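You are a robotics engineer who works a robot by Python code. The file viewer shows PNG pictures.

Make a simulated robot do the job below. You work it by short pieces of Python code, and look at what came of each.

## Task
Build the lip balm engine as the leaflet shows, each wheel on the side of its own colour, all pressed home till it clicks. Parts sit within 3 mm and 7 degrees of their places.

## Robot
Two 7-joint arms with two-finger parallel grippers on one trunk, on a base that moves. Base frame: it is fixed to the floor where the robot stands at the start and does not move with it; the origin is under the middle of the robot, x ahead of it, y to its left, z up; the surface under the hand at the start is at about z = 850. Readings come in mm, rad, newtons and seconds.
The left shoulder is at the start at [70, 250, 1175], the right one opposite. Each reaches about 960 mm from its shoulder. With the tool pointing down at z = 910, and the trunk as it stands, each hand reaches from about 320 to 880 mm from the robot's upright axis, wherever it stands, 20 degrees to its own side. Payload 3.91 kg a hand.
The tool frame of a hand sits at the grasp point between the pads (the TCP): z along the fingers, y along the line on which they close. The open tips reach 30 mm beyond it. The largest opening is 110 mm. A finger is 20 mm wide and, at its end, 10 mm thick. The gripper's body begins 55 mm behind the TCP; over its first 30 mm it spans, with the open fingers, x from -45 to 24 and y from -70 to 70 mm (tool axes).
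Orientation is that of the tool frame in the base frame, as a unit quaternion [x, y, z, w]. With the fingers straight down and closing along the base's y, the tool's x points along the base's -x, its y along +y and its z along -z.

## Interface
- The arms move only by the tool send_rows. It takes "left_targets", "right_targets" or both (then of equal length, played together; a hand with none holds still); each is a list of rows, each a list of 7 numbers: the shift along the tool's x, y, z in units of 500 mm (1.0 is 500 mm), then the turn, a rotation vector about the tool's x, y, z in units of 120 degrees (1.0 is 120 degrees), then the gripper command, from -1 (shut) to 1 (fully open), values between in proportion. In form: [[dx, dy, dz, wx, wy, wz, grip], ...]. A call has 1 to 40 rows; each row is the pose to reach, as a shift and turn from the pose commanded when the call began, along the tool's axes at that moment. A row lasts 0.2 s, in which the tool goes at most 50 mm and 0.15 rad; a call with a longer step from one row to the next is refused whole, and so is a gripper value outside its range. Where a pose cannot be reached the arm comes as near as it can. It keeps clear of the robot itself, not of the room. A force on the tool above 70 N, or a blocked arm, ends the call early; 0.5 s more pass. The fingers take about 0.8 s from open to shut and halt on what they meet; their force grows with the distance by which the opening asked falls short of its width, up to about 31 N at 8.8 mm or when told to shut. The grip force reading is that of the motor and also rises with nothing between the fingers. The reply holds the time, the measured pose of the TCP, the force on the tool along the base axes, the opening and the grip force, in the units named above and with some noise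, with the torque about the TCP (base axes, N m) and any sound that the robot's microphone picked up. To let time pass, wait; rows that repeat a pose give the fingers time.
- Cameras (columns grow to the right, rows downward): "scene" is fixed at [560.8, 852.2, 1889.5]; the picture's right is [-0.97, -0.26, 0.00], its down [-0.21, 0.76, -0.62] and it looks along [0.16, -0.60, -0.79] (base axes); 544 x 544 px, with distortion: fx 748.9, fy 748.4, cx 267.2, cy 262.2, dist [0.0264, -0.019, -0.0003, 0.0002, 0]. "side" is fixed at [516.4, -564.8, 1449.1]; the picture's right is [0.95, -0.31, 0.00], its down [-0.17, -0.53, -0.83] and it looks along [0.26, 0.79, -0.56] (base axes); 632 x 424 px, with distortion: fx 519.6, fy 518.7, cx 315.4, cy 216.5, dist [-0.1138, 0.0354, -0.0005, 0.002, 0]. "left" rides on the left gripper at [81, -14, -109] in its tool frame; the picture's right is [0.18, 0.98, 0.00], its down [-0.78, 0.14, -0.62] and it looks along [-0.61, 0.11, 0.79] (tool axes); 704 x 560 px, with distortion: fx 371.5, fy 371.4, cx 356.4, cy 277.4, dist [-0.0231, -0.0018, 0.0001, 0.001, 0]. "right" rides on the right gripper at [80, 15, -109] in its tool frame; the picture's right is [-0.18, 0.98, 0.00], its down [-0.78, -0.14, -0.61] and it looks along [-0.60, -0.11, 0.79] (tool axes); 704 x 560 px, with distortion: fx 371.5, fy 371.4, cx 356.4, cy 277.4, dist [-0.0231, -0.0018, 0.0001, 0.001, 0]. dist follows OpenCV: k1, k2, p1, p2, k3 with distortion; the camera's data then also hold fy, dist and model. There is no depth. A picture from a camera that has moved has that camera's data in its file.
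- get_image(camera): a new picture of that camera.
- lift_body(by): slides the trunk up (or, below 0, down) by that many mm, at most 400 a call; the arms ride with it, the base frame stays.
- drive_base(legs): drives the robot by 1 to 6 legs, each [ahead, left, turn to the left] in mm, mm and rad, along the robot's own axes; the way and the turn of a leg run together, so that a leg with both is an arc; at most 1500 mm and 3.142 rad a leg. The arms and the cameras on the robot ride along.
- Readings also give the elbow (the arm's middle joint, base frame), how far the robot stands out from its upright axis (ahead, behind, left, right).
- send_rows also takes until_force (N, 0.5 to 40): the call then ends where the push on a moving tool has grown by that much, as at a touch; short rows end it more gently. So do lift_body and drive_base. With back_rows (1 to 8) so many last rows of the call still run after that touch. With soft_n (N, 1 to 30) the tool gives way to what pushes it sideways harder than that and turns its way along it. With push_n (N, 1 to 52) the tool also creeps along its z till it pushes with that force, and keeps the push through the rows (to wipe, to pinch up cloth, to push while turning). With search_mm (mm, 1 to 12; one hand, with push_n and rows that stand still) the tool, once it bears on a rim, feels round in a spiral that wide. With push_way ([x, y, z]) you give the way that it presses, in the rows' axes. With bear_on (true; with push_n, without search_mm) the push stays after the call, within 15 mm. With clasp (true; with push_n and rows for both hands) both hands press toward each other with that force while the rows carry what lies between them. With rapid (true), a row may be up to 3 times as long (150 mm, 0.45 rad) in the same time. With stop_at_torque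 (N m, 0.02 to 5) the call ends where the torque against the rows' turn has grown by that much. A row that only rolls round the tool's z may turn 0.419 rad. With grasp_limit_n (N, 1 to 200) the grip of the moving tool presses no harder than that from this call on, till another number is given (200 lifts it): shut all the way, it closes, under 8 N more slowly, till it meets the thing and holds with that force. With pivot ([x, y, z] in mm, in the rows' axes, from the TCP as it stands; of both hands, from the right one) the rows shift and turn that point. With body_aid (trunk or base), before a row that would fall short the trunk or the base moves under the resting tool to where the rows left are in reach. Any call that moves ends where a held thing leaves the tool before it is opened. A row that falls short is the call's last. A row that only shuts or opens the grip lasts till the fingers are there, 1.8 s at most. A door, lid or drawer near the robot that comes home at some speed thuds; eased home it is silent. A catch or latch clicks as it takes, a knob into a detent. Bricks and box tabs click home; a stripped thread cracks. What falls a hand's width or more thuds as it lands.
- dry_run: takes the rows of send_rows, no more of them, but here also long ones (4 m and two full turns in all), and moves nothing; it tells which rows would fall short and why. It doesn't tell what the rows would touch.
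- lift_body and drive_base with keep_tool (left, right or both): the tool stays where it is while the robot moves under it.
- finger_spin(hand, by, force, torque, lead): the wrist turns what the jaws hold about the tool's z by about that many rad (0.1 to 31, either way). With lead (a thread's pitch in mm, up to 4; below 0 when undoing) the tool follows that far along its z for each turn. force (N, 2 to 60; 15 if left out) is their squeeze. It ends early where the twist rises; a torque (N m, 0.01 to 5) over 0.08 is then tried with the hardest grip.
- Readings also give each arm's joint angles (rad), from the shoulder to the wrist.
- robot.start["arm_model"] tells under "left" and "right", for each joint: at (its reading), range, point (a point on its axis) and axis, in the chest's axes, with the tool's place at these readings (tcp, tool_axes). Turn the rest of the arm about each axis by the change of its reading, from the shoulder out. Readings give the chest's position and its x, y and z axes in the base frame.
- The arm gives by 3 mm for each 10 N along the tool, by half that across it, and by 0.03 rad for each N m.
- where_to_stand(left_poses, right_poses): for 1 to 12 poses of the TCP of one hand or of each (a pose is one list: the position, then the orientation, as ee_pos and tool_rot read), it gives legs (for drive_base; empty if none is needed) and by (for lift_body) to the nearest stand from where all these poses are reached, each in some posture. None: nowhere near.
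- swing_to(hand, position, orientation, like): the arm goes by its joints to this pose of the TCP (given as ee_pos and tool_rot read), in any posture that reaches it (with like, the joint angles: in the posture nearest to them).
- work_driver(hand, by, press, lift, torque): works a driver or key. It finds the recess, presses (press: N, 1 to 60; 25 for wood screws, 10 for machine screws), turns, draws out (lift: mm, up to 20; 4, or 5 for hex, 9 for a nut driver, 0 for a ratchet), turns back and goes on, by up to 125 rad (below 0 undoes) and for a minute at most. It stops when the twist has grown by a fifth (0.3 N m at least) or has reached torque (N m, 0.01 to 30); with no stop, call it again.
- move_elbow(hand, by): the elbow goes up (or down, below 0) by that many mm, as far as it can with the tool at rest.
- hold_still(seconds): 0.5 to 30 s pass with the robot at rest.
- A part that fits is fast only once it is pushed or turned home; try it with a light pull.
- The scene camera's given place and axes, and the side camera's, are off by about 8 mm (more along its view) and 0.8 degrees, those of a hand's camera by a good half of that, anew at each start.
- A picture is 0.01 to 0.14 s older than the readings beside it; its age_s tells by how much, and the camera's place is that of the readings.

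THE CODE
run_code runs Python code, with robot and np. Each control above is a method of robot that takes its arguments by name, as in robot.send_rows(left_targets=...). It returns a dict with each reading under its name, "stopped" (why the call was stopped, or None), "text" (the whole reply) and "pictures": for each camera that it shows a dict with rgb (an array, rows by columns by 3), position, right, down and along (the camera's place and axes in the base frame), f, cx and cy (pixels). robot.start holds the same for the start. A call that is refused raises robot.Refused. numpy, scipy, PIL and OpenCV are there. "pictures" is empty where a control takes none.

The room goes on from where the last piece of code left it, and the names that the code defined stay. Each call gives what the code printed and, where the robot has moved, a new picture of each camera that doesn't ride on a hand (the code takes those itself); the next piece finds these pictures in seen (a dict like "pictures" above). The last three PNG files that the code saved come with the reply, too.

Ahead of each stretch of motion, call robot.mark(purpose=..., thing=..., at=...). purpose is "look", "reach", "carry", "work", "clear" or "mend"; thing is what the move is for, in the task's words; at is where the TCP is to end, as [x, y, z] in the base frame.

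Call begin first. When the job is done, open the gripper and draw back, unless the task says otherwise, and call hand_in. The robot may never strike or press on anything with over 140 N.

Request:
begin()

```text
The code runs in /workdir/runs/start0.
t: 0.0
left_ee_pos: [515.3, 240.8, 1142.7]
left_tool_rot: [0.0, 1.0, 0.0, 0.0]
left_ft_force: [0.6, 0.3, -0.8]
left_wrist_torque: [-0.03, -0.04, 0.0]
left_width: 109.9
left_grasp_force: 0.0
left_joint angles: [1.538, 0.834, -1.08, 1.939, 1.724, -2.011, 1.133]
left_elbow: [350.8, 532.1, 1173.8]
right_ee_pos: [480.3, -144.3, 1117.6]
right_tool_rot: [0.0, 1.0, -0.001, 0.0]
right_ft_force: [-0.2, -0.4, 0.8]
right_wrist_torque: [0.04, 0.02, 0.01]
right_width: 110.1
right_grasp_force: 0.0
right_joint angles: [1.545, 0.658, -1.157, 2.033, -1.408, 1.934, -1.74]
right_elbow: [400.5, -481.3, 1173.3]
trunk travel left (down, up): [-610.0, 330.0]
robot x, y, heading: [-1.2, 3.2, -0.001]
stands out: [569.0, 290.0, 618.0, 560.0]
chest position: [4.4, 0.9, 1174.3]
chest axes: [[1.0, 0.0, -0.0039], [0.0, 1.0, -0.0003], [0.0039, 0.0003, 1.0]]
at 0 s; pictures: scene, side
```

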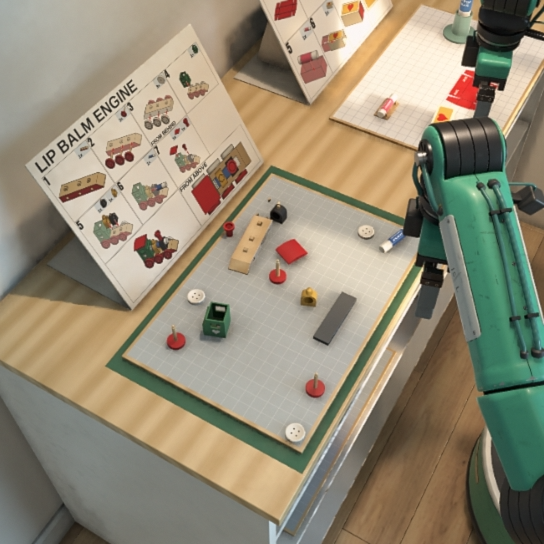

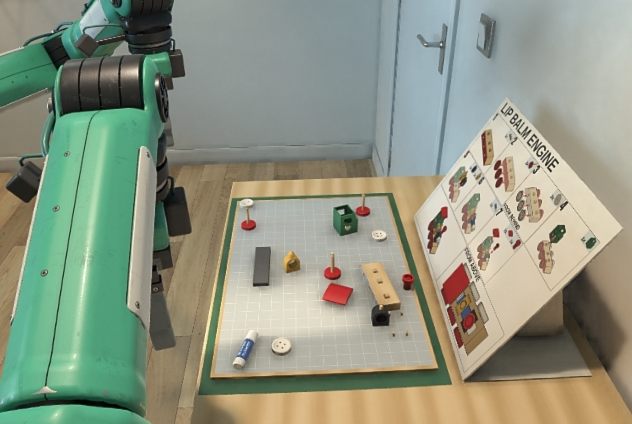

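```python
from PIL import Image
import cv2
print(robot.start.keys())
P={}
for c in ['scene','side','left','right']:
    r=robot.get_image(camera=c)
    P[c]=r['pictures'][c]
    print(c,{k:v for k,v in P[c].items() if k!='rgb'})
    Image.fromarray(P[c]['rgb']).save(f'{c}0.png')
def crop(p,box,s,name):
    im=Image.fromarray(p['rgb'] if isinstance(p,dict) else p).crop(box)
    im=im.resize((int(im.width*s),int(im.height*s)),Image.LANCZOS); im.save(name)
crop(P['scene'],(10,10,280,320),4,'a.png')
Image.fromarray(P['left']['rgb']).save('left0.png')
Image.fromarray(P['right']['rgb']).save('right0.png')
print(robot.start['arm_model'])
```

```text
dict_keys(['stopped', 'text', 't', 'left_ee_pos', 'left_tool_rot', 'left_ft_force', 'left_wrist_torque', 'left_width', 'left_grasp_force', 'left_joint angles', 'left_elbow', 'right_ee_pos', 'right_tool_rot', 'right_ft_force', 'right_wrist_torque', 'right_width', 'right_grasp_force', 'right_joint angles', 'right_elbow', 'trunk travel left (down, up)', 'robot x, y, heading', 'stands out', 'chest position', 'chest axes', 'pictures', 'arm_model'])
scene {'position': array([ 560.8,  852.2, 1889.5]), 'right': array([-0.9654, -0.2607,  0.    ]), 'down': array([-0.2051,  0.7592, -0.6177]), 'along': array([ 0.1611, -0.5963, -0.7864]), 'f': 748.9, 'cx': 267.2, 'cy': 262.2, 'fy': 748.4, 'dist': array([ 0.0264, -0.019 , -0.0003,  0.0002,  0.    ]), 'model': 'radial', 'age_s': 0.049}
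side {'position': array([ 516.4, -564.8, 1449.1]), 'right': array([ 0.9503, -0.3113,  0.    ]), 'down': array([-0.1737, -0.5304, -0.8298]), 'along': array([ 0.2583,  0.7886, -0.5581]), 'f': 519.6, 'cx': 315.4, 'cy': 216.5, 'fy': 518.7, 'dist': array([-0.1138,  0.0354, -0.0005,  0.002 ,  0.    ]), 'model': 'radial', 'age_s': 0.031}
left {'position': array([ 435.6,  226.7, 1253.4]), 'right': array([-1.789e-01,  9.839e-01, -6.000e-04]), 'down': array([0.7756, 0.1414, 0.6151]), 'along': array([ 0.6052,  0.1096, -0.7885]), 'f': 371.5, 'cx': 356.4, 'cy': 277.4, 'fy': 371.4, 'dist': array([-0.0231, -0.0018,  0.0001,  0.001 ,  0.    ]), 'model': 'radial', 'age_s': 0.039}
right {'position': array([ 400.8, -127.7, 1225.3]), 'right': array([ 1.765e-01,  9.843e-01, -2.000e-04]), 'down': array([ 0.7753, -0.1389,  0.6161]), 'along': array([ 0.6064, -0.1089, -0.7877]), 'f': 371.5, 'cx': 356.4, 'cy': 277.4, 'fy': 371.4, 'dist': array([-0.0231, -0.0018,  0.0001,  0.001 ,  0.    ]), 'model': 'radial', 'age_s': 0.055}
{'left': {'at': [1.53729, 0.83444, -1.08018, 1.93924, 1.72404, -2.01079, 1.13307], 'range': [[-1.15192, 2.96706], [-0.40143, 2.56563], [-2.56563, 2.56563], [0.03491, 2.51327], [-2.86234, 2.86234], [-2.00713, 2.00713], [-3.00197, 3.00197]], 'point': [[65.4, 174.0, 0.6], [65.4, 249.6, 0.7], [146.0, 338.5, -1.7], [347.3, 534.1, 1.8], [409.7, 446.6, 55.4], [505.5, 240.4, 163.1], [505.8, 240.4, 108.1]], 'axis': [[0.0, -1.0, -0.0003], [0.0297, -0.0003, 0.9996], [-0.6714, -0.7409, 0.0197], [0.3227, -0.3162, -0.8921], [-0.3806, 0.8196, -0.4282], [-0.9057, -0.4239, -0.0063], [-0.0068, -0.0005, 1.0]], 'slides': [False, False, False, False, False, False, False], 'tcp': [506.8, 240.5, -26.9], 'tool_axes': [[-1.0, 0.0001, -0.0068], [0.0001, 1.0, 0.0005], [0.0068, 0.0005, -1.0]]}, 'right':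 {'at': [1.54427, 0.65781, -1.15698, 2.03383, -1.40848, 1.93435, -1.74009], 'range': [[-1.15192, 2.96706], [-0.40143, 2.56563], [-2.56563, 2.56563], [0.03491, 2.51327], [-2.86234, 2.86234], [-2.00713, 2.00713], [-3.00197, 3.00197]], 'point': [[65.4, -174.8, 0.5], [65.4, -250.4, 0.5], [160.4, -323.8, -1.7], [393.3, -480.5, 1.0], [430.9, -375.9, 46.4], [470.0, -144.1, 136.2], [470.4, -144.1, 81.2]], 'axis': [[0.0, -1.0, -0.0003], [-0.0227, 0.0003, -0.9997], [0.7911, -0.6114, -0.0181], [-0.225, -0.3185, 0.9208], [0.1555, 0.9212, 0.3566], [-0.9856, 0.169, -0.0068], [0.0069, 0.0, -1.0]], 'slides': [False, False, False, False, False, False, False], 'tcp': [471.3, -144.1, -53.8], 'tool_axes': [[-1.0, 0.0005, -0.0069], [0.0005, 1.0, 0.0], [0.0069, 0.0, -1.0]]}}
at 0 s; pictures: a.png, left0.png, right0.png
```

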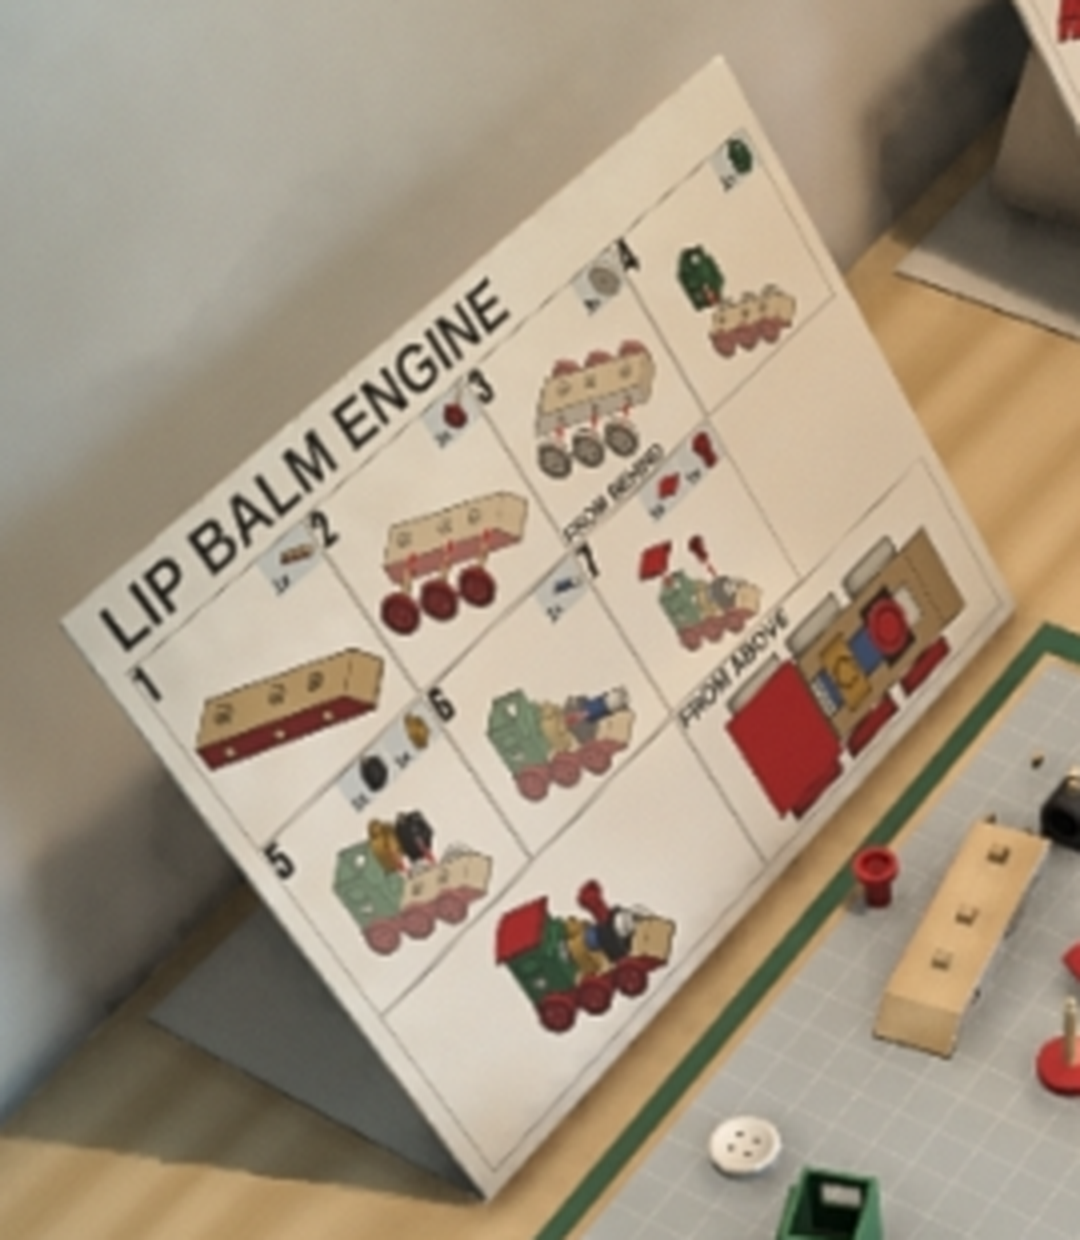

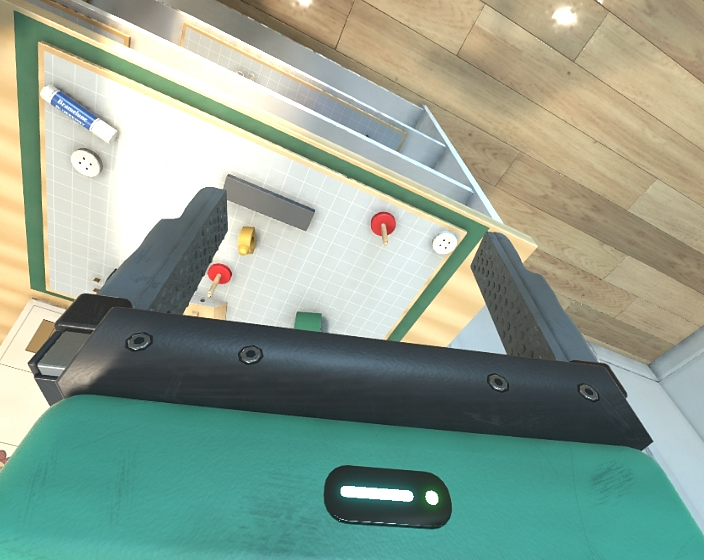

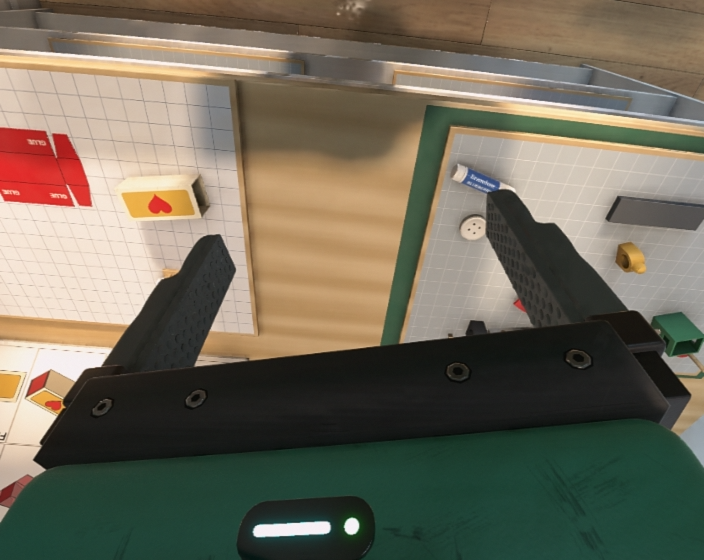

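```python
def grab(c,n=1):
    ps=[robot.get_image(camera=c)['pictures'][c] for _ in range(n)]
    p=dict(ps[-1]); p['rgb']=np.mean([q['rgb'].astype(float) for q in ps],0).round().astype(np.uint8)
    for k in ['position','right','down','along']: p[k]=np.mean([q[k] for q in ps],0)
    return p
for c in ['scene','side','left','right']: P[c]=grab(c,6)
crop(P['scene'],(130,170,430,460),4,'a.png')
crop(P['side'],(200,170,460,400),5,'b.png')
crop(P['side'],(400,90,610,390),4.5,'c.png')
```

```text
at 0 s; pictures: a.png, b.png, c.png
```

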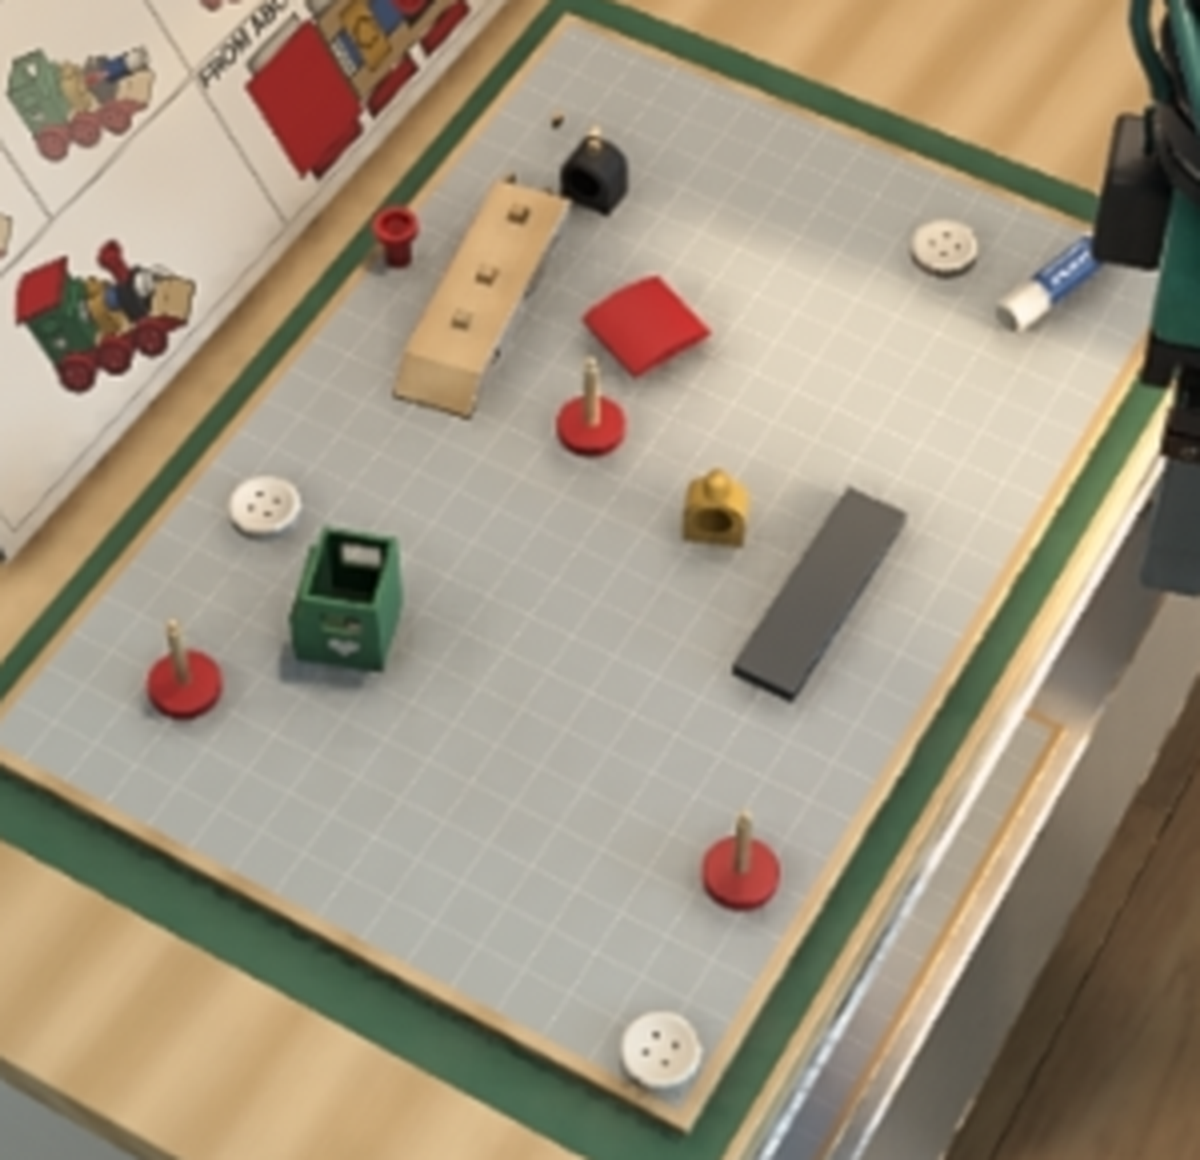

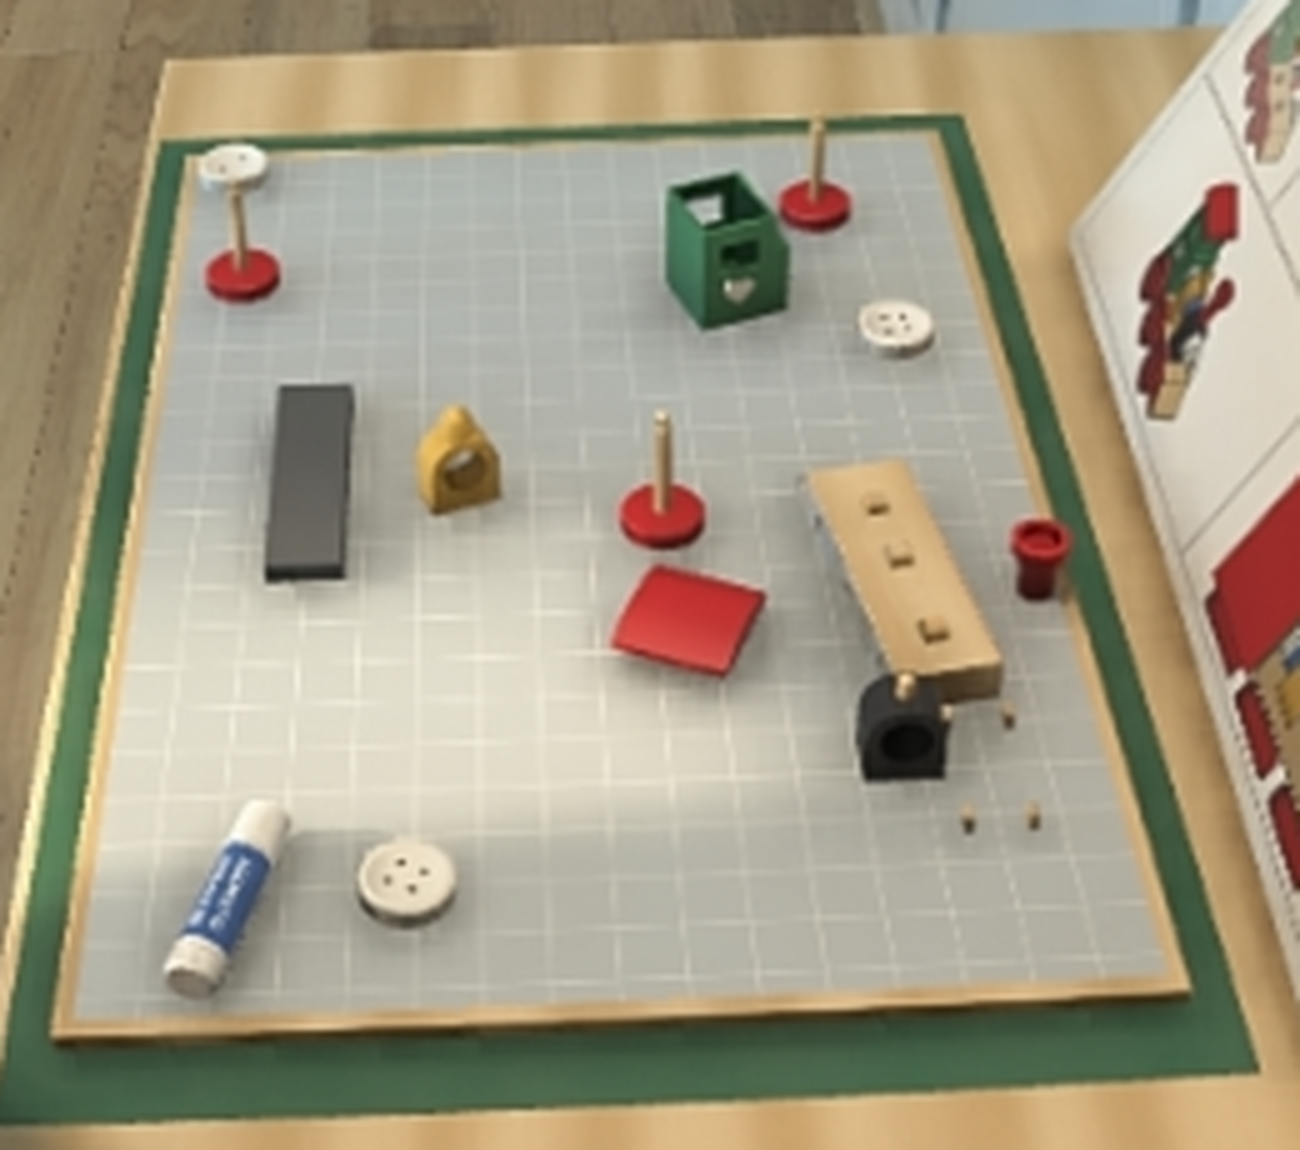

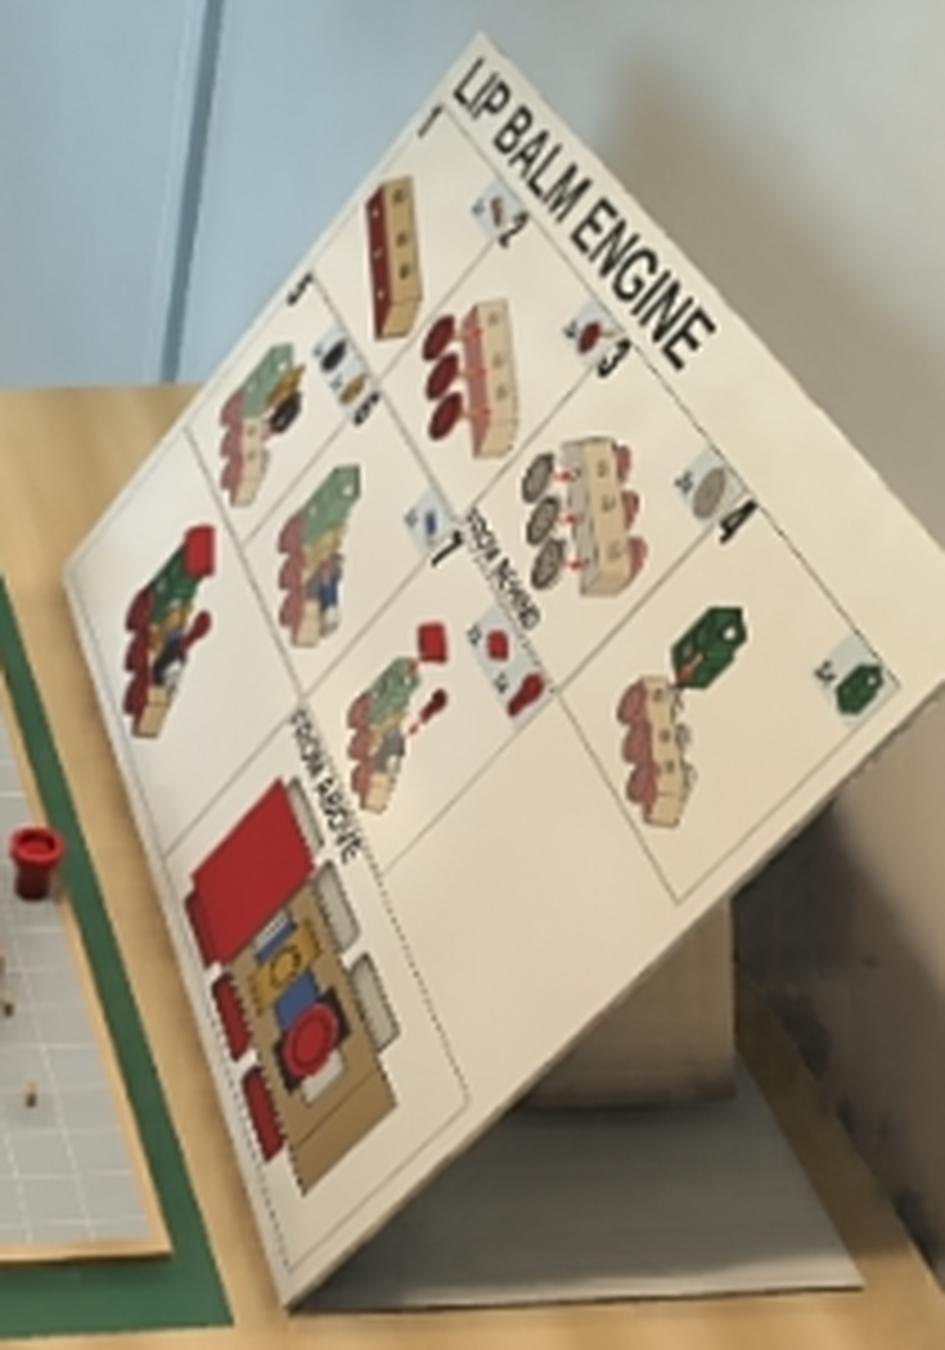

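```python
from scipy.spatial.transform import Rotation as Rot
from scipy.optimize import least_squares
np.set_printoptions(precision=2,suppress=True,linewidth=150)
def Kof(p): return np.array([[p['f'],0,p['cx']],[0,p.get('fy',p['f']),p['cy']],[0,0,1.]])
def Rof(p):
    M=np.array([p['right'],p['down'],p['along']],float); U,_,V=np.linalg.svd(M); return U@V
def ray(p,uv):
    x=cv2.undistortPoints(np.array(uv,float).reshape(-1,1,2),Kof(p),np.array(p['dist'],float)).reshape(-1,2)
    d=np.c_[x,np.ones(len(x))]@Rof(p); d/=np.linalg.norm(d,axis=1)[:,None]
    return d if np.ndim(uv)>1 else d[0]
def proj(p,X):
    X=np.array(X,float); Y=(X.reshape(-1,3)-p['position'])@Rof(p).T
    uv=cv2.projectPoints(Y,np.zeros(3),np.zeros(3),Kof(p),np.array(p['dist'],float))[0].reshape(-1,2)
    return uv if X.ndim>1 else uv[0]
def onz(p,uv,z):
    d=ray(p,uv); o=np.array(p['position'])
    return o+d*((z-o[2])/d[...,2])[...,None]
def tri(*pairs):
    A=np.zeros((3,3));b=np.zeros(3);L=[]
    for p,uv in pairs:
        d=ray(p,uv);M=np.eye(3)-np.outer(d,d);A+=M;b+=M@p['position'];L.append((M,p['position']))
    X=np.linalg.solve(A,b); return X,[round(float(np.linalg.norm(M@(X-o))),1) for M,o in L]
sc=lambda x,y:(130+(x+.5)/4-.5,170+(y+.5)/4-.5)
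sd=lambda x,y:(200+(x+.5)/5-.5,170+(y+.5)/5-.5)
pts={'w1':((943,244),(407,876),(86,162)),'w2':((264,503),(896,323),None),'w3':((661,1047),(235,163),(445,243)),
'r1top':((591,362),(662,416),(210,295)),'r2top':((173,625),(818,122),None),'r3top':((745,818),(236,190),(386,242)),
'ytop':((717,478),(455,412),None),'btop':((595,132),(905,680),None),'fun':((396,221),(1041,536),None),
'p1':((461,318),(876,503),None),'p2':((486,273),(899,552),None),'p3':((518,212),(933,627),None),
'm_far_r':((567,14),(1190,988),None),'m_near_l':((690,1130),(188,157),(470,231)),'balmcap':((1012,312),(264,812),(112,133))}
for k,(a,b,c) in pts.items():
    print(k,*tri((P['scene'],sc(*a)),(P['side'],sd(*b))), tri((P['scene'],sc(*a)),(P['side'],sd(*b)),(P['left'],c)) if c else '')
# leaflet
s1=lambda x,y:(10+(x+.5)/4-.5,10+(y+.5)/4-.5)
cs=np.float32([s1(62,622),s1(720,55),s1(1016,606),s1(487,1198)])
H=cv2.getPerspectiveTransform(cs,np.float32([[0,0],[1300,0],[1300,1100],[0,1100]]))
Image.fromarray(cv2.warpPerspective(P['scene']['rgb'],H,(1300,1100),flags=cv2.INTER_LANCZOS4)).save('a.png')
s2=lambda x,y:(400+(x+.5)/4.5-.5,90+(y+.5)/4.5-.5)
for a,b in [((62,622),(480,32)),((1016,606),(287,1305)),((487,1198),(65,570))]: print(tri((P['scene'],s1(*a)),(P['side'],s2(*b))))
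crop(P['left'],(20,60,480,350),3,'b.png')
crop(P['right'],(420,130,704,380),4,'c.png')
```

```text
w1 [625.94 -44.83 861.4 ] [6.7, 6.7] (array([628.18, -41.91, 861.  ]), [9.1, 5.1, 5.2])
w2 [877.73 168.67 859.86] [7.7, 7.7] 
w3 [658.19 366.86 858.08] [9.2, 9.2] (array([659.09, 372.45, 861.5 ]), [10.8, 10.2, 7.5])
r1top [754.6   92.25 901.88] [6.8, 6.8] (array([756.99,  96.94, 903.84]), [9.6, 6.3, 7.1])
r2top [881.55 259.55 897.47] [7.0, 7.0] 
r3top [645.56 286.34 896.76] [8.3, 8.3] (array([647.  , 292.48, 899.56]), [10.4, 9.0, 7.7])
ytop [691.34 130.12 891.22] [7.1, 7.1] 
btop [786.69 -43.62 892.43] [5.4, 5.4] 
fun [863.63  18.17 878.39] [6.9, 6.9] 
p1 [821.73  59.4  871.43] [6.9, 6.9] 
p2 [818.14  32.33 872.3 ] [7.1, 7.1] 
p3 [813.65  -5.59 872.69] [6.8, 6.8] 
m_far_r [ 829.94 -151.69  853.39] [7.4, 7.4] 
m_near_l [641.38 392.05 849.36] [9.8, 9.8] (array([641.92, 398.74, 853.33]), [11.2, 11.7, 8.9])
balmcap [589.79 -10.   865.39] [7.4, 7.4] (array([591.35,  -6.37, 863.9 ]), [9.4, 6.4, 5.0])
(array([1118.02,  173.59, 1109.62]), [5.7, 5.7])
(array([ 854.3 , -182.46,  851.28]), [7.9, 7.9])
(array([977.69, 215.9 , 849.37]), [9.0, 9.0])
at 0 s; pictures: a.png, b.png, c.png
```

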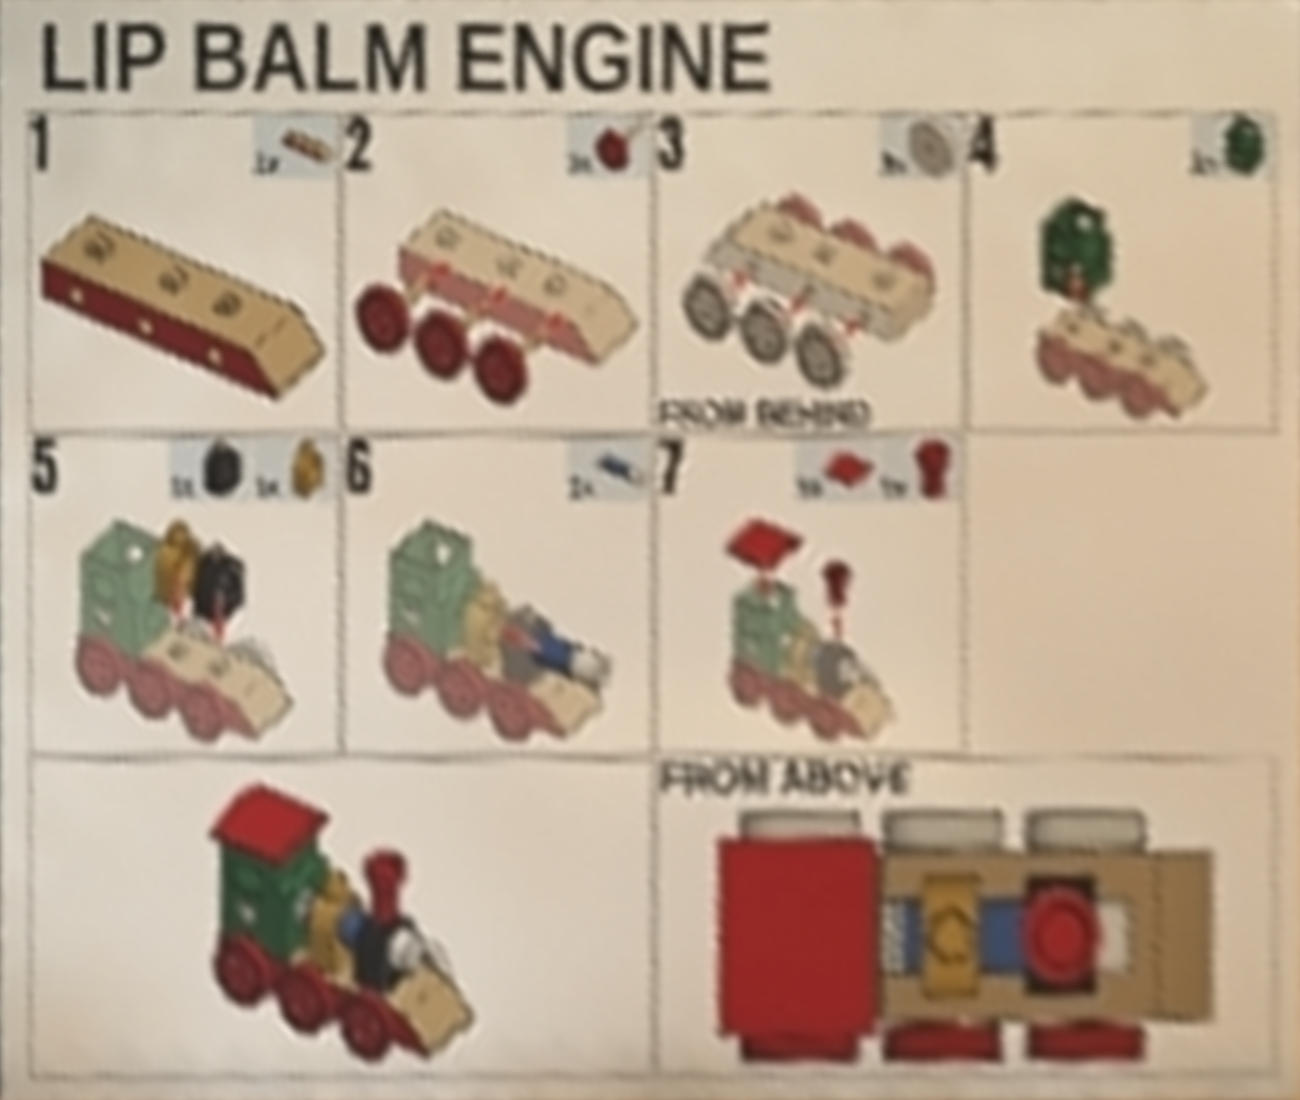

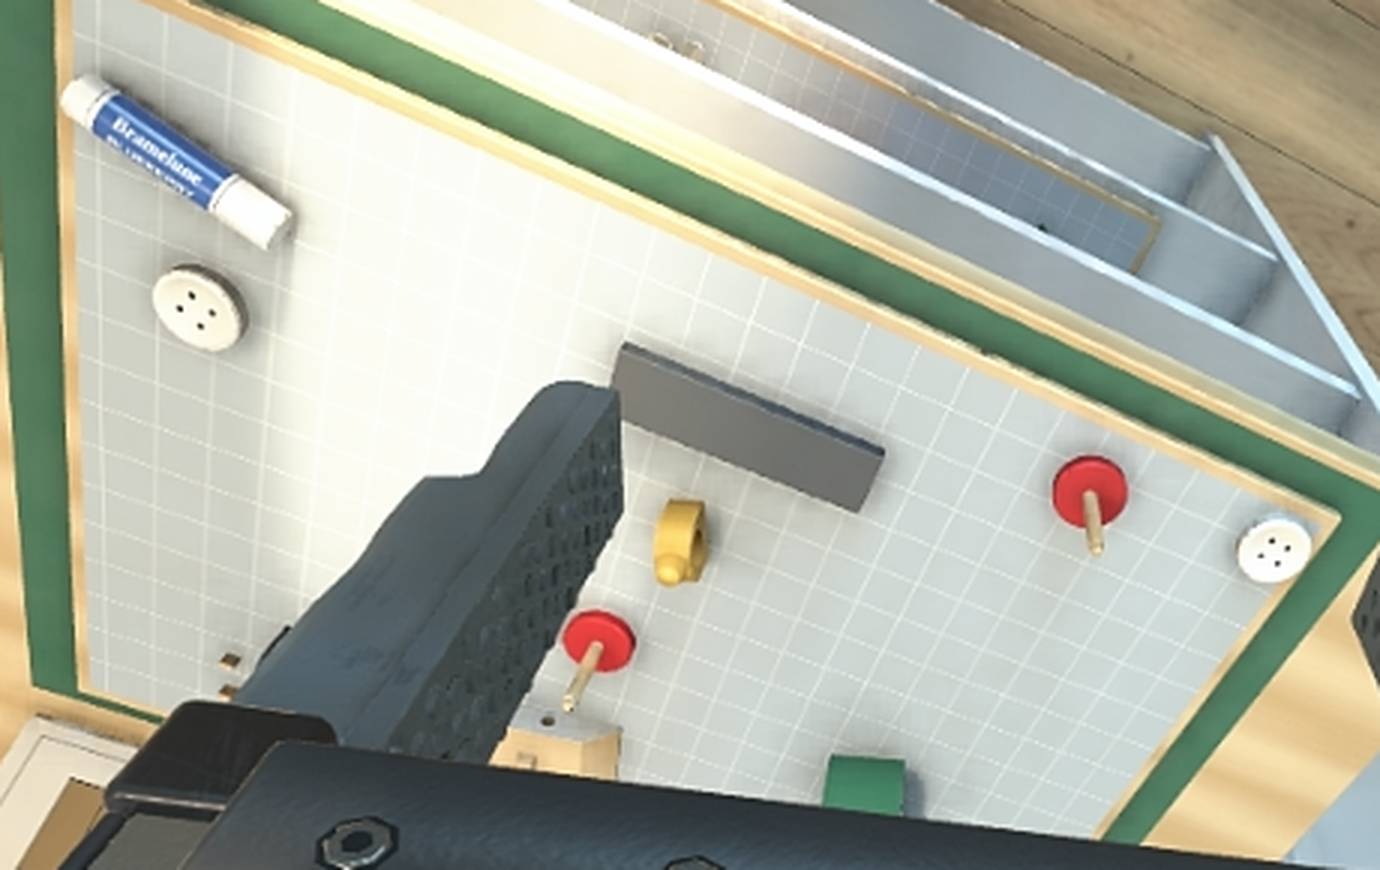

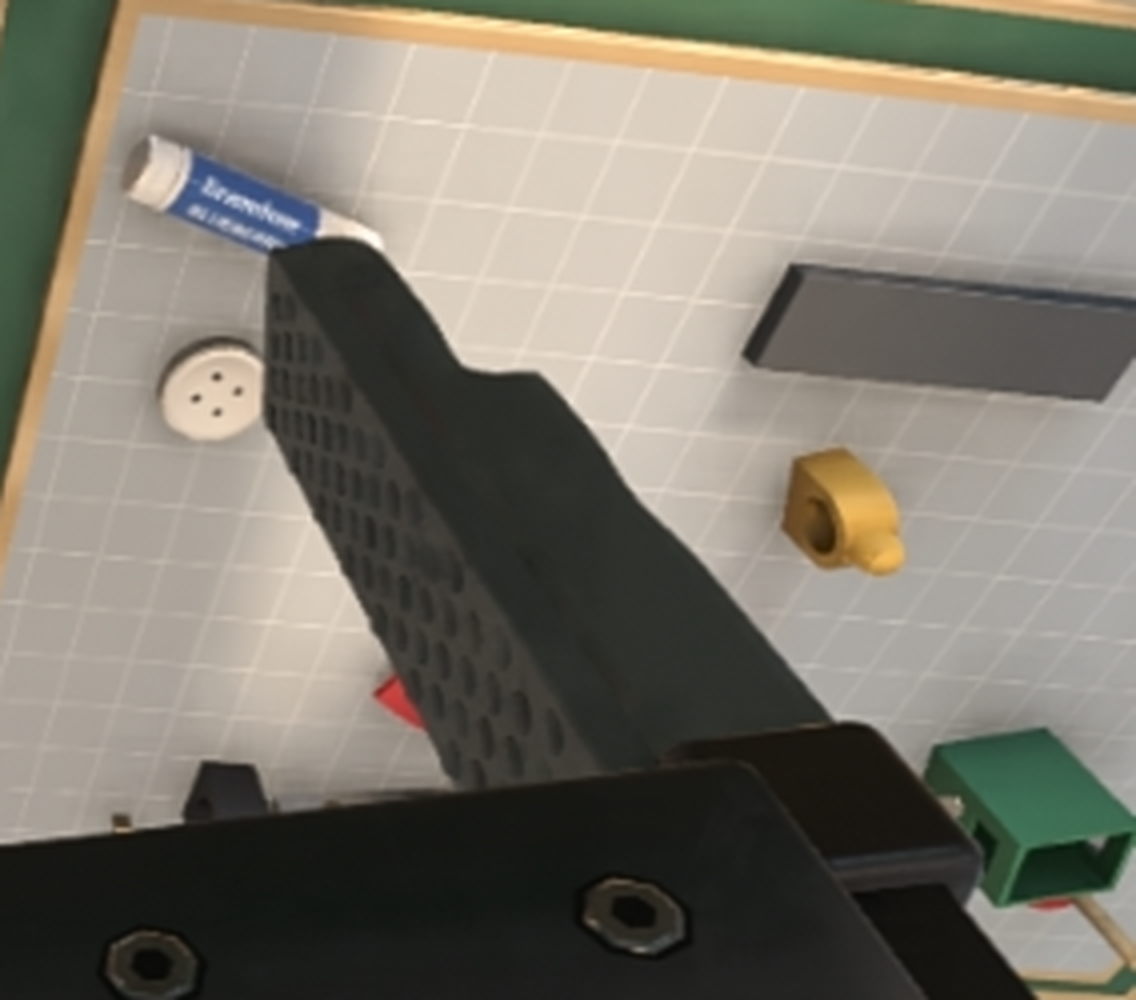

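```python
def ortho(p,x0,x1,y0,y1,z,s,T=None):
    # picture: up = +x, right = -y
    xs=np.arange(x1,x0,-1/s); ys=np.arange(y1,y0,-1/s)
    X,Y=np.meshgrid(xs,ys,indexing='ij'); W=np.stack([X,Y,np.full_like(X,z)],-1).reshape(-1,3)
    if T is not None: W=W@T[:3,:3].T+T[:3,3]
    uv=fproj(p,W).reshape(len(xs),len(ys),2).astype(np.float32)
    return cv2.remap(p['rgb'],uv[...,0],uv[...,1],cv2.INTER_CUBIC)
def fproj(p,X):
    Y=(np.asarray(X,float)-p['position'])@Rof(p).T
    return cproj(p,Y)
def cproj(p,Y):
    z=np.maximum(Y[...,2],1e-3);x=Y[...,0]/z;y=Y[...,1]/z;k1,k2,p1,p2,k3=p['dist'];r2=np.minimum(x*x+y*y,3)
    g=1+k1*r2+k2*r2*r2
    return np.stack([p['f']*(x*g+2*p1*x*y+p2*(r2+2*x*x))+p['cx'],p['fy']*(y*g+p1*(r2+2*y*y)+2*p2*x*y)+p['cy']],-1)
def mk(R=None,t=(0,0,0)):
    T=np.eye(4)
    if R is not None: T[:3,:3]=R
    T[:3,3]=t; return T
Rz=lambda a:Rot.from_euler('z',a,degrees=True).as_matrix()
Ry=lambda a:Rot.from_euler('y',a,degrees=True).as_matrix()
Rx=lambda a:Rot.from_euler('x',a,degrees=True).as_matrix()
inv=np.linalg.inv
ap=lambda T,X:np.asarray(X,float)@T[:3,:3].T+T[:3,3]
TM=mk(Rz(-17.2),(737,122,853))
ims=[ortho(P[c],-190,190,-270,270,0,1.5,TM) for c in ['scene','side','left','right']]
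Image.fromarray(np.vstack([np.hstack(ims[:2]),np.hstack(ims[2:])])).save('a.png')
r=robot.get_image(camera='left');print(r.keys());print(r['text'])
```

```text
dict_keys(['stopped', 'text', 'taken', 'pictures'])
taken
at 0 s; pictures: a.png
```

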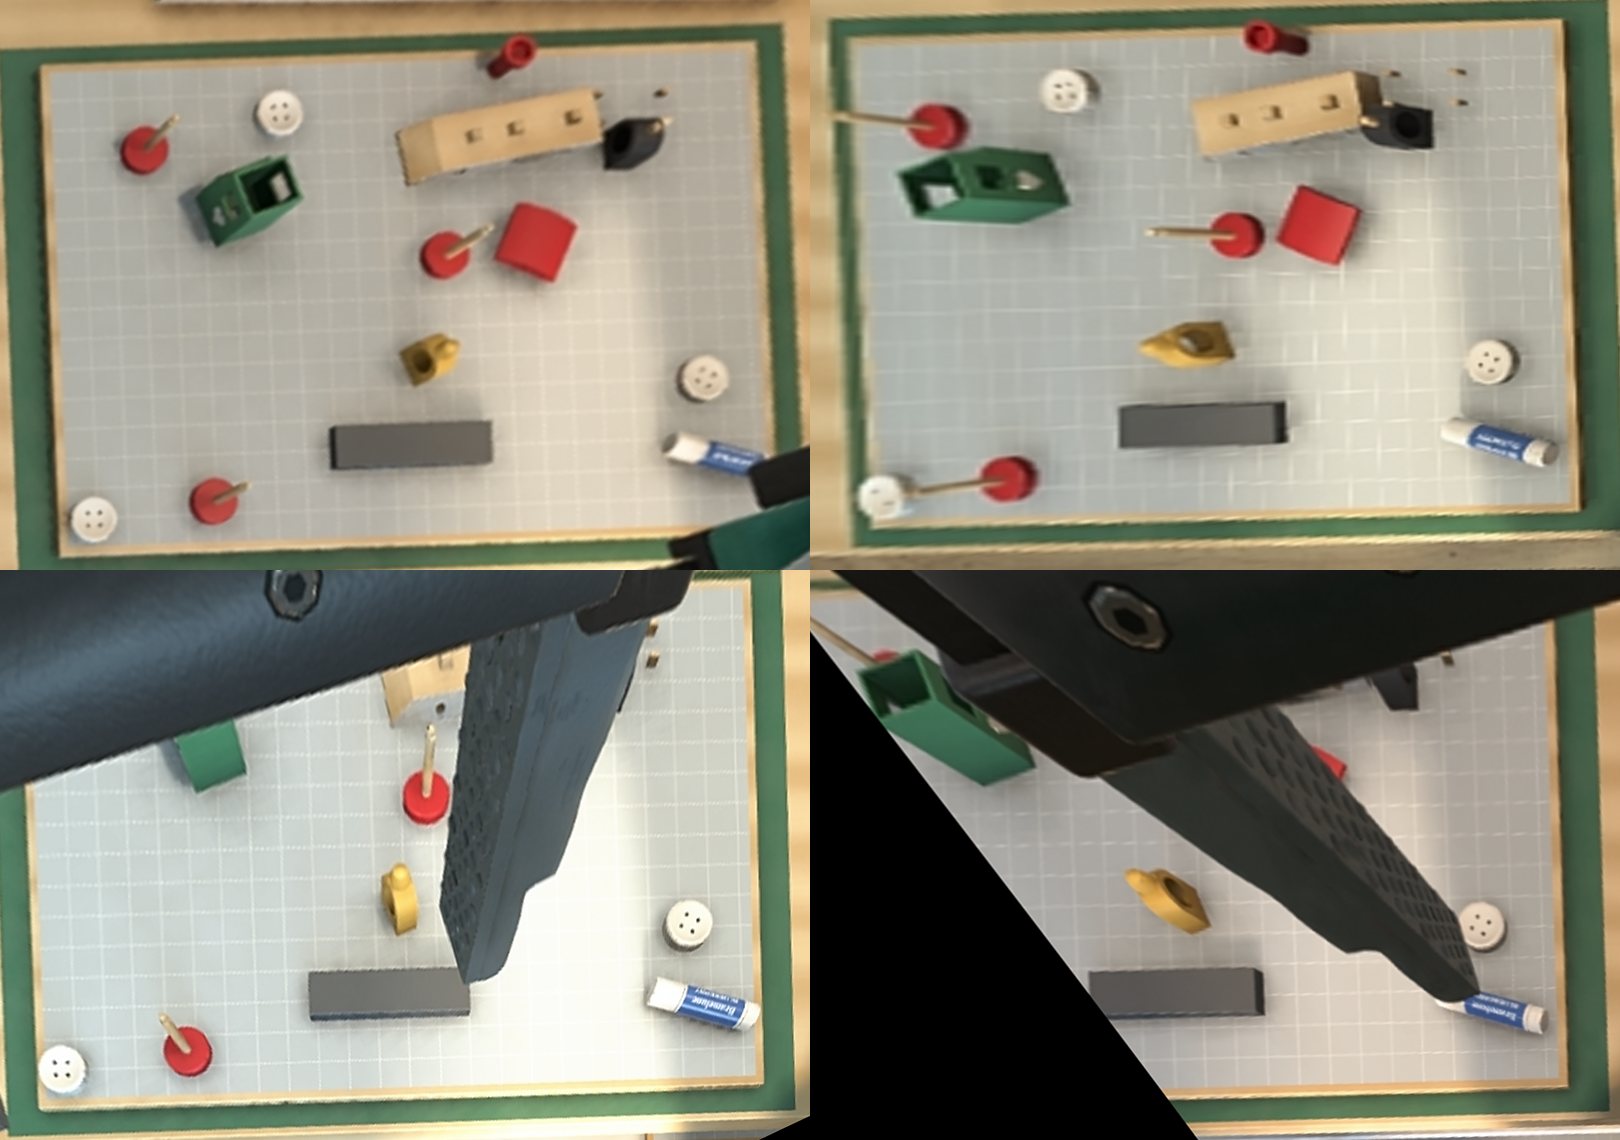

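```python
def o2w(u,v): return ap(TM,[190-v/1.5,270-u/1.5,0])
cor={'scene':{(1,1):(41,66),(1,-1):(756,41),(-1,1):(60,556)},
'side':{(1,1):(849-810,39),(1,-1):(1562-810,19),(-1,1):(872-810,529),(-1,-1):(1579-810,510)},
'left':{(-1,1):(39,1109-570),(-1,-1):(763,1083-570),(1,-1):(744,587-570)},
'right':{(-1,-1):(1567-810,1087-570)}}
for c in cor:
    print(c,{k:o2w(*v).round(1) for k,v in cor[c].items()})
def camT(p): return mk(Rof(p).T,p['position'])
def setcam(p,T):
    q=dict(p);q['position']=T[:3,3].copy();q['right'],q['down'],q['along']=T[:3,:3].T.copy();return q
def dT(v): return mk(Rot.from_rotvec(np.array(v[:3])*np.pi/180).as_matrix(),v[3:6])
TM0=mk(Rz(-15.4),(735,128,853))
PM={}
for c in ['scene','side','left','right']:
    T0=inv(TM0)@camT(P[c]); uv=np.array([proj(P[c],o2w(*v)) for v in cor[c].values()]); X=np.array([[k[0]*165,k[1]*240,0] for k in cor[c]])
    f=lambda v:np.r_[(fproj(setcam(P[c],T0@dT(v)),X)-uv).ravel()/.5,v[:3]/.6,v[3:]/8]
    s=least_squares(f,np.zeros(6));print(c,s.x,s.fun[:-6]);PM[c]=setcam(P[c],T0@dT(s.x))
import scipy.ndimage as ndi
for c in PM:
    o=ortho(PM[c],-170,170,-245,245,0,2).astype(float).mean(2)
    h=np.clip(o-ndi.gaussian_filter(o,5),-4,4)
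    px=h[:,40:-40].mean(1);py=h[40:-40].mean(0)
    from scipy.signal import find_peaks
    print(c,'x',170-find_peaks(ndi.gaussian_filter1d(px,1.5),distance=28)[0]/2)
    print(c,'y',245-find_peaks(ndi.gaussian_filter1d(py,1.5),distance=28)[0]/2)
```

```text
scene {(1, 1): array([948.2, 310.6, 853. ]), (1, -1): array([ 823.2, -149.6,  853. ]), (-1, 1): array([632.4, 395.1, 853. ])}
side {(1, 1): array([965.8, 306.6, 853. ]), (1, -1): array([ 838. , -151.4,  853. ]), (-1, 1): array([649.2, 388.5, 853. ]), (-1, -1): array([521.9, -65.5, 853. ])}
left {(-1, 1): array([647.4, 405.2, 853. ]), (-1, -1): array([521.2, -61. , 853. ]), (1, -1): array([ 840.8, -146.7,  853. ])}
right {(-1, -1): array([519.9, -56.4, 853. ])}
scene [ 0.13 -0.24  0.41 -2.71  5.11 -9.8 ] [ 0.04 -0.11 -0.03 -0.33 -0.05  0.41]
side [ 0.18 -0.48  0.32 -2.1  -0.67 -4.6 ] [-0.14  0.3   0.12 -0.05  0.04 -0.42 -0.08  0.13]
left [-0.01 -0.32  0.15  2.9  -7.06 -2.11] [ 0.03 -0.09  0.12 -0.   -0.18  0.03]
right [ 0.2  -0.09 -0.09 -2.98 -5.16 -1.39] [-0.02 -0.04]
scene x [ 163.5  141.   121.   101.    80.5   60.5   40.5   20.5    0.5  -19.5  -39.5  -59.5  -80.  -100.  -120.  -140.  -164. ]
scene y [ 238.5  214.   194.   174.5  154.   134.   114.    93.5   73.    53.    33.5   13.5   -6.5  -26.5  -46.5  -67.   -87.  -107.5 -127.5 -147.5 -167.
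 -187.  -207.  -237.5]
side x [ 163.5  141.   121.   100.5   80.    60.    40.    20.     0.   -20.   -40.5  -60.   -80.5 -100.  -120.  -141.  -163.5]
side y [ 237.   215.   195.5  175.5  156.   136.5  116.    95.5   75.    55.    35.    15.    -5.   -25.   -45.5  -65.5  -85.5 -106.  -125.5 -145.5 -165.5
 -186.  -206.  -238. ]
left x [ 163.   145.5  125.   104.5   84.    63.5   43.    23.     2.5  -18.   -38.5  -58.5  -79.   -99.5 -120.  -140.  -164.5]
left y [ 239.   215.   195.   175.5  155.   134.5  114.5   94.    74.    53.5   33.5   13.    -6.5  -27.   -51.   -67.   -87.5 -107.5 -128.  -148.5 -168.5
 -189.  -209.  -240. ]
right x [ 169.   151.   136.5  117.    85.5   65.    45.    25.     4.5  -16.5  -36.5  -56.5  -77.5  -98.5 -118.5 -139.  -164. ]
right y [ 240.   220.5  185.5  163.5  143.   122.5  102.    81.    60.    39.5   19.    -1.5  -22.   -43.   -63.   -84.  -104.5 -124.5 -145.  -165.5 -186.
 -206.  -238.5]
at 0 s; pictures: none, as the robot has not moved
```

```python
G=20.0
SEG=[]
for i in range(-7,8):
    for j in range(-12,11): SEG.append((i,j+.5,0))
for j in range(-11,11):
    for i in range(-8,8): SEG.append((i+.5,j,1))
SEG=np.array(SEG)
def gridobs(q,w=4.,mask=None):
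    g=q['rgb'].astype(np.float32); gr=g.mean(2)
    C=np.c_[SEG[:,:2]*G,np.zeros(len(SEG))]; ax=SEG[:,2].astype(int)
    N=np.eye(3)[ax]; A=np.eye(3)[1-ax]
    uv=fproj(q,C); Hh,Ww=gr.shape
    Yc=(C-q['position'])@Rof(q).T
    ok=(Yc[:,2]>30)&(uv[:,0]>8)&(uv[:,0]<Ww-8)&(uv[:,1]>8)&(uv[:,1]<Hh-8)&(np.hypot(Yc[:,0],Yc[:,1])<1.4*Yc[:,2])
    out=[]
    for k in np.where(ok)[0]:
        e=fproj(q,C[k]+np.linspace(-6.5,6.5,21)[:,None]*A[k]); t=e[-1]-e[0];t/=np.linalg.norm(t);n=np.array([-t[1],t[0]])
        ppm=abs((fproj(q,C[k]+N[k])-uv[k])@n); sg=max(.7,.35*ppm); W=w*ppm+3*sg
        ds=np.arange(-W,W+.01,.25); pts=e[:,None]+ds[None,:,None]*n
        if pts.min()<0 or pts[...,0].max()>Ww-1 or pts[...,1].max()>Hh-1: continue
        im=cv2.remap(g,pts[...,0].astype(np.float32),pts[...,1].astype(np.float32),cv2.INTER_CUBIC)
        col=im.mean(0); pr=col.mean(1)
        if pr.min()<45 or (pr.max()-pr.min())>.35*pr.max() or ((col.max(1)-col.min(1))/col.max(1)).max()>.33: continue
        rs=-ndi.gaussian_filter1d(pr-pr.mean(),sg*4,order=2,mode='nearest')*(sg*4)**2
        m=np.abs(ds)<=w*ppm; i=np.argmax(np.where(m,rs,-9))
        if rs[i]<.7 or not(m[i-1] and m[i+1]): continue
        d=ds[i]+.25*.5*(rs[i-1]-rs[i+1])/(rs[i-1]-2*rs[i]+rs[i+1])
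        out.append(np.r_[C[k],uv[k]+d*n,n])
    return np.array(out)
def gres(q,o): return ((fproj(q,o[:,:3])-o[:,3:5])*o[:,5:7]).sum(1)
def gridfit(q,ws=(7,4,2.5,2),verb=True):
    T00=camT(q)
    for w in ws:
        o=gridobs(q,w);T0=camT(q)
        s=least_squares(lambda v:np.r_[gres(setcam(q,T0@dT(v)),o),v[:3]*.1,v[3:]*.02],np.zeros(6),loss='cauchy',f_scale=.25 if w<3 else 1)
        q=setcam(q,T0@dT(s.x))
    r=gres(q,o);q['obs']=o[np.abs(r)<.6]
    D=inv(T00)@camT(q)
    if verb: print('grid n',len(o),'in',len(q['obs']),'med',np.median(np.abs(r)).round(3),'moved',np.degrees(Rot.from_matrix(D[:3,:3]).as_rotvec()),D[:3,3])
    return q
Ts=mk(t=(0,-14,0))
Q={}
for c in ['scene','side','left']: Q[c]=gridfit(setcam(PM[c],Ts@camT(PM[c])))
Q['right']=gridfit(setcam(PM['right'],Ts@camT(PM['right'])),ws=(7,7,7,4,2.5,2))
for c in Q:
    T=camT(P[c])@inv(camT(Q[c]));print(c,T[:3,3],Rot.from_matrix(T[:3,:3]).as_euler('xyz',degrees=True))
def drawgrid(o,x1,y1,s):
    o=o.copy()
    for i in range(-8,9):
        for j in range(-12,12): cv2.circle(o,(int(round((y1-j*G)*s)),int(round((x1-i*G)*s))),1,(255,0,255),-1)
    return o
ims=[drawgrid(ortho(Q[c],-190,190,-280,260,0,1.5),190,260,1.5) for c in ['scene','side','left','right']]
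Image.fromarray(np.vstack([np.hstack(ims[:2]),np.hstack(ims[2:])])).save('a.png')
for k,(a,b,c) in pts.items():
    print(k,*tri((Q['scene'],sc(*a)),(Q['side'],sd(*b))))
```

```text
grid n 557 in 556 med 0.035 moved [ 0.37 -0.13  0.1 ] [3.16 9.23 6.47]
grid n 479 in 475 med 0.128 moved [ 0.04 -0.3   0.12] [5.1  1.61 3.92]
grid n 459 in 441 med 0.064 moved [0.65 0.35 0.09] [-2.96  4.2   3.49]
grid n 248 in 238 med 0.087 moved [ 0.37 -0.23 -0.3 ] [4.46 0.59 5.89]
scene [731.9  135.14 852.99] [  0.13   0.77 -15.22]
side [748.42 137.1  850.59] [ -0.25  -0.8  -15.8 ]
left [744.94 142.33 859.48] [  0.12  -0.66 -15.23]
right [743.87 141.72 865.03] [  0.54  -0.52 -15.51]
w1 [ -61.75 -202.88    6.98] [0.2, 0.2]
w2 [123.91  71.01   7.31] [0.1, 0.1]
w3 [-141.66  205.02    7.07] [0.6, 0.6]
r1top [ 25.68 -35.45  48.51] [0.1, 0.1]
r2top [103.02 160.18  45.55] [0.4, 0.4]
r3top [-132.2   124.08   44.88] [0.4, 0.4]
ytop [-45.75 -15.38  38.03] [0.0, 0.0]
btop [  93.44 -159.14   38.43] [1.1, 1.1]
fun [151.06 -78.76  24.87] [0.1, 0.1]
p1 [ 99.41 -49.76  18.07] [0.2, 0.2]
p2 [103.28 -77.    18.76] [0.1, 0.1]
p3 [ 109.19 -115.05   18.95] [0.1, 0.1]
m_far_r [ 164.31 -252.75   -0.78] [0.5, 0.5]
m_near_l [-164.64  224.85   -1.39] [0.8, 0.8]
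balmcap [-106.15 -178.56   11.05] [0.3, 0.3]
at 0 s; pictures: a.png
```

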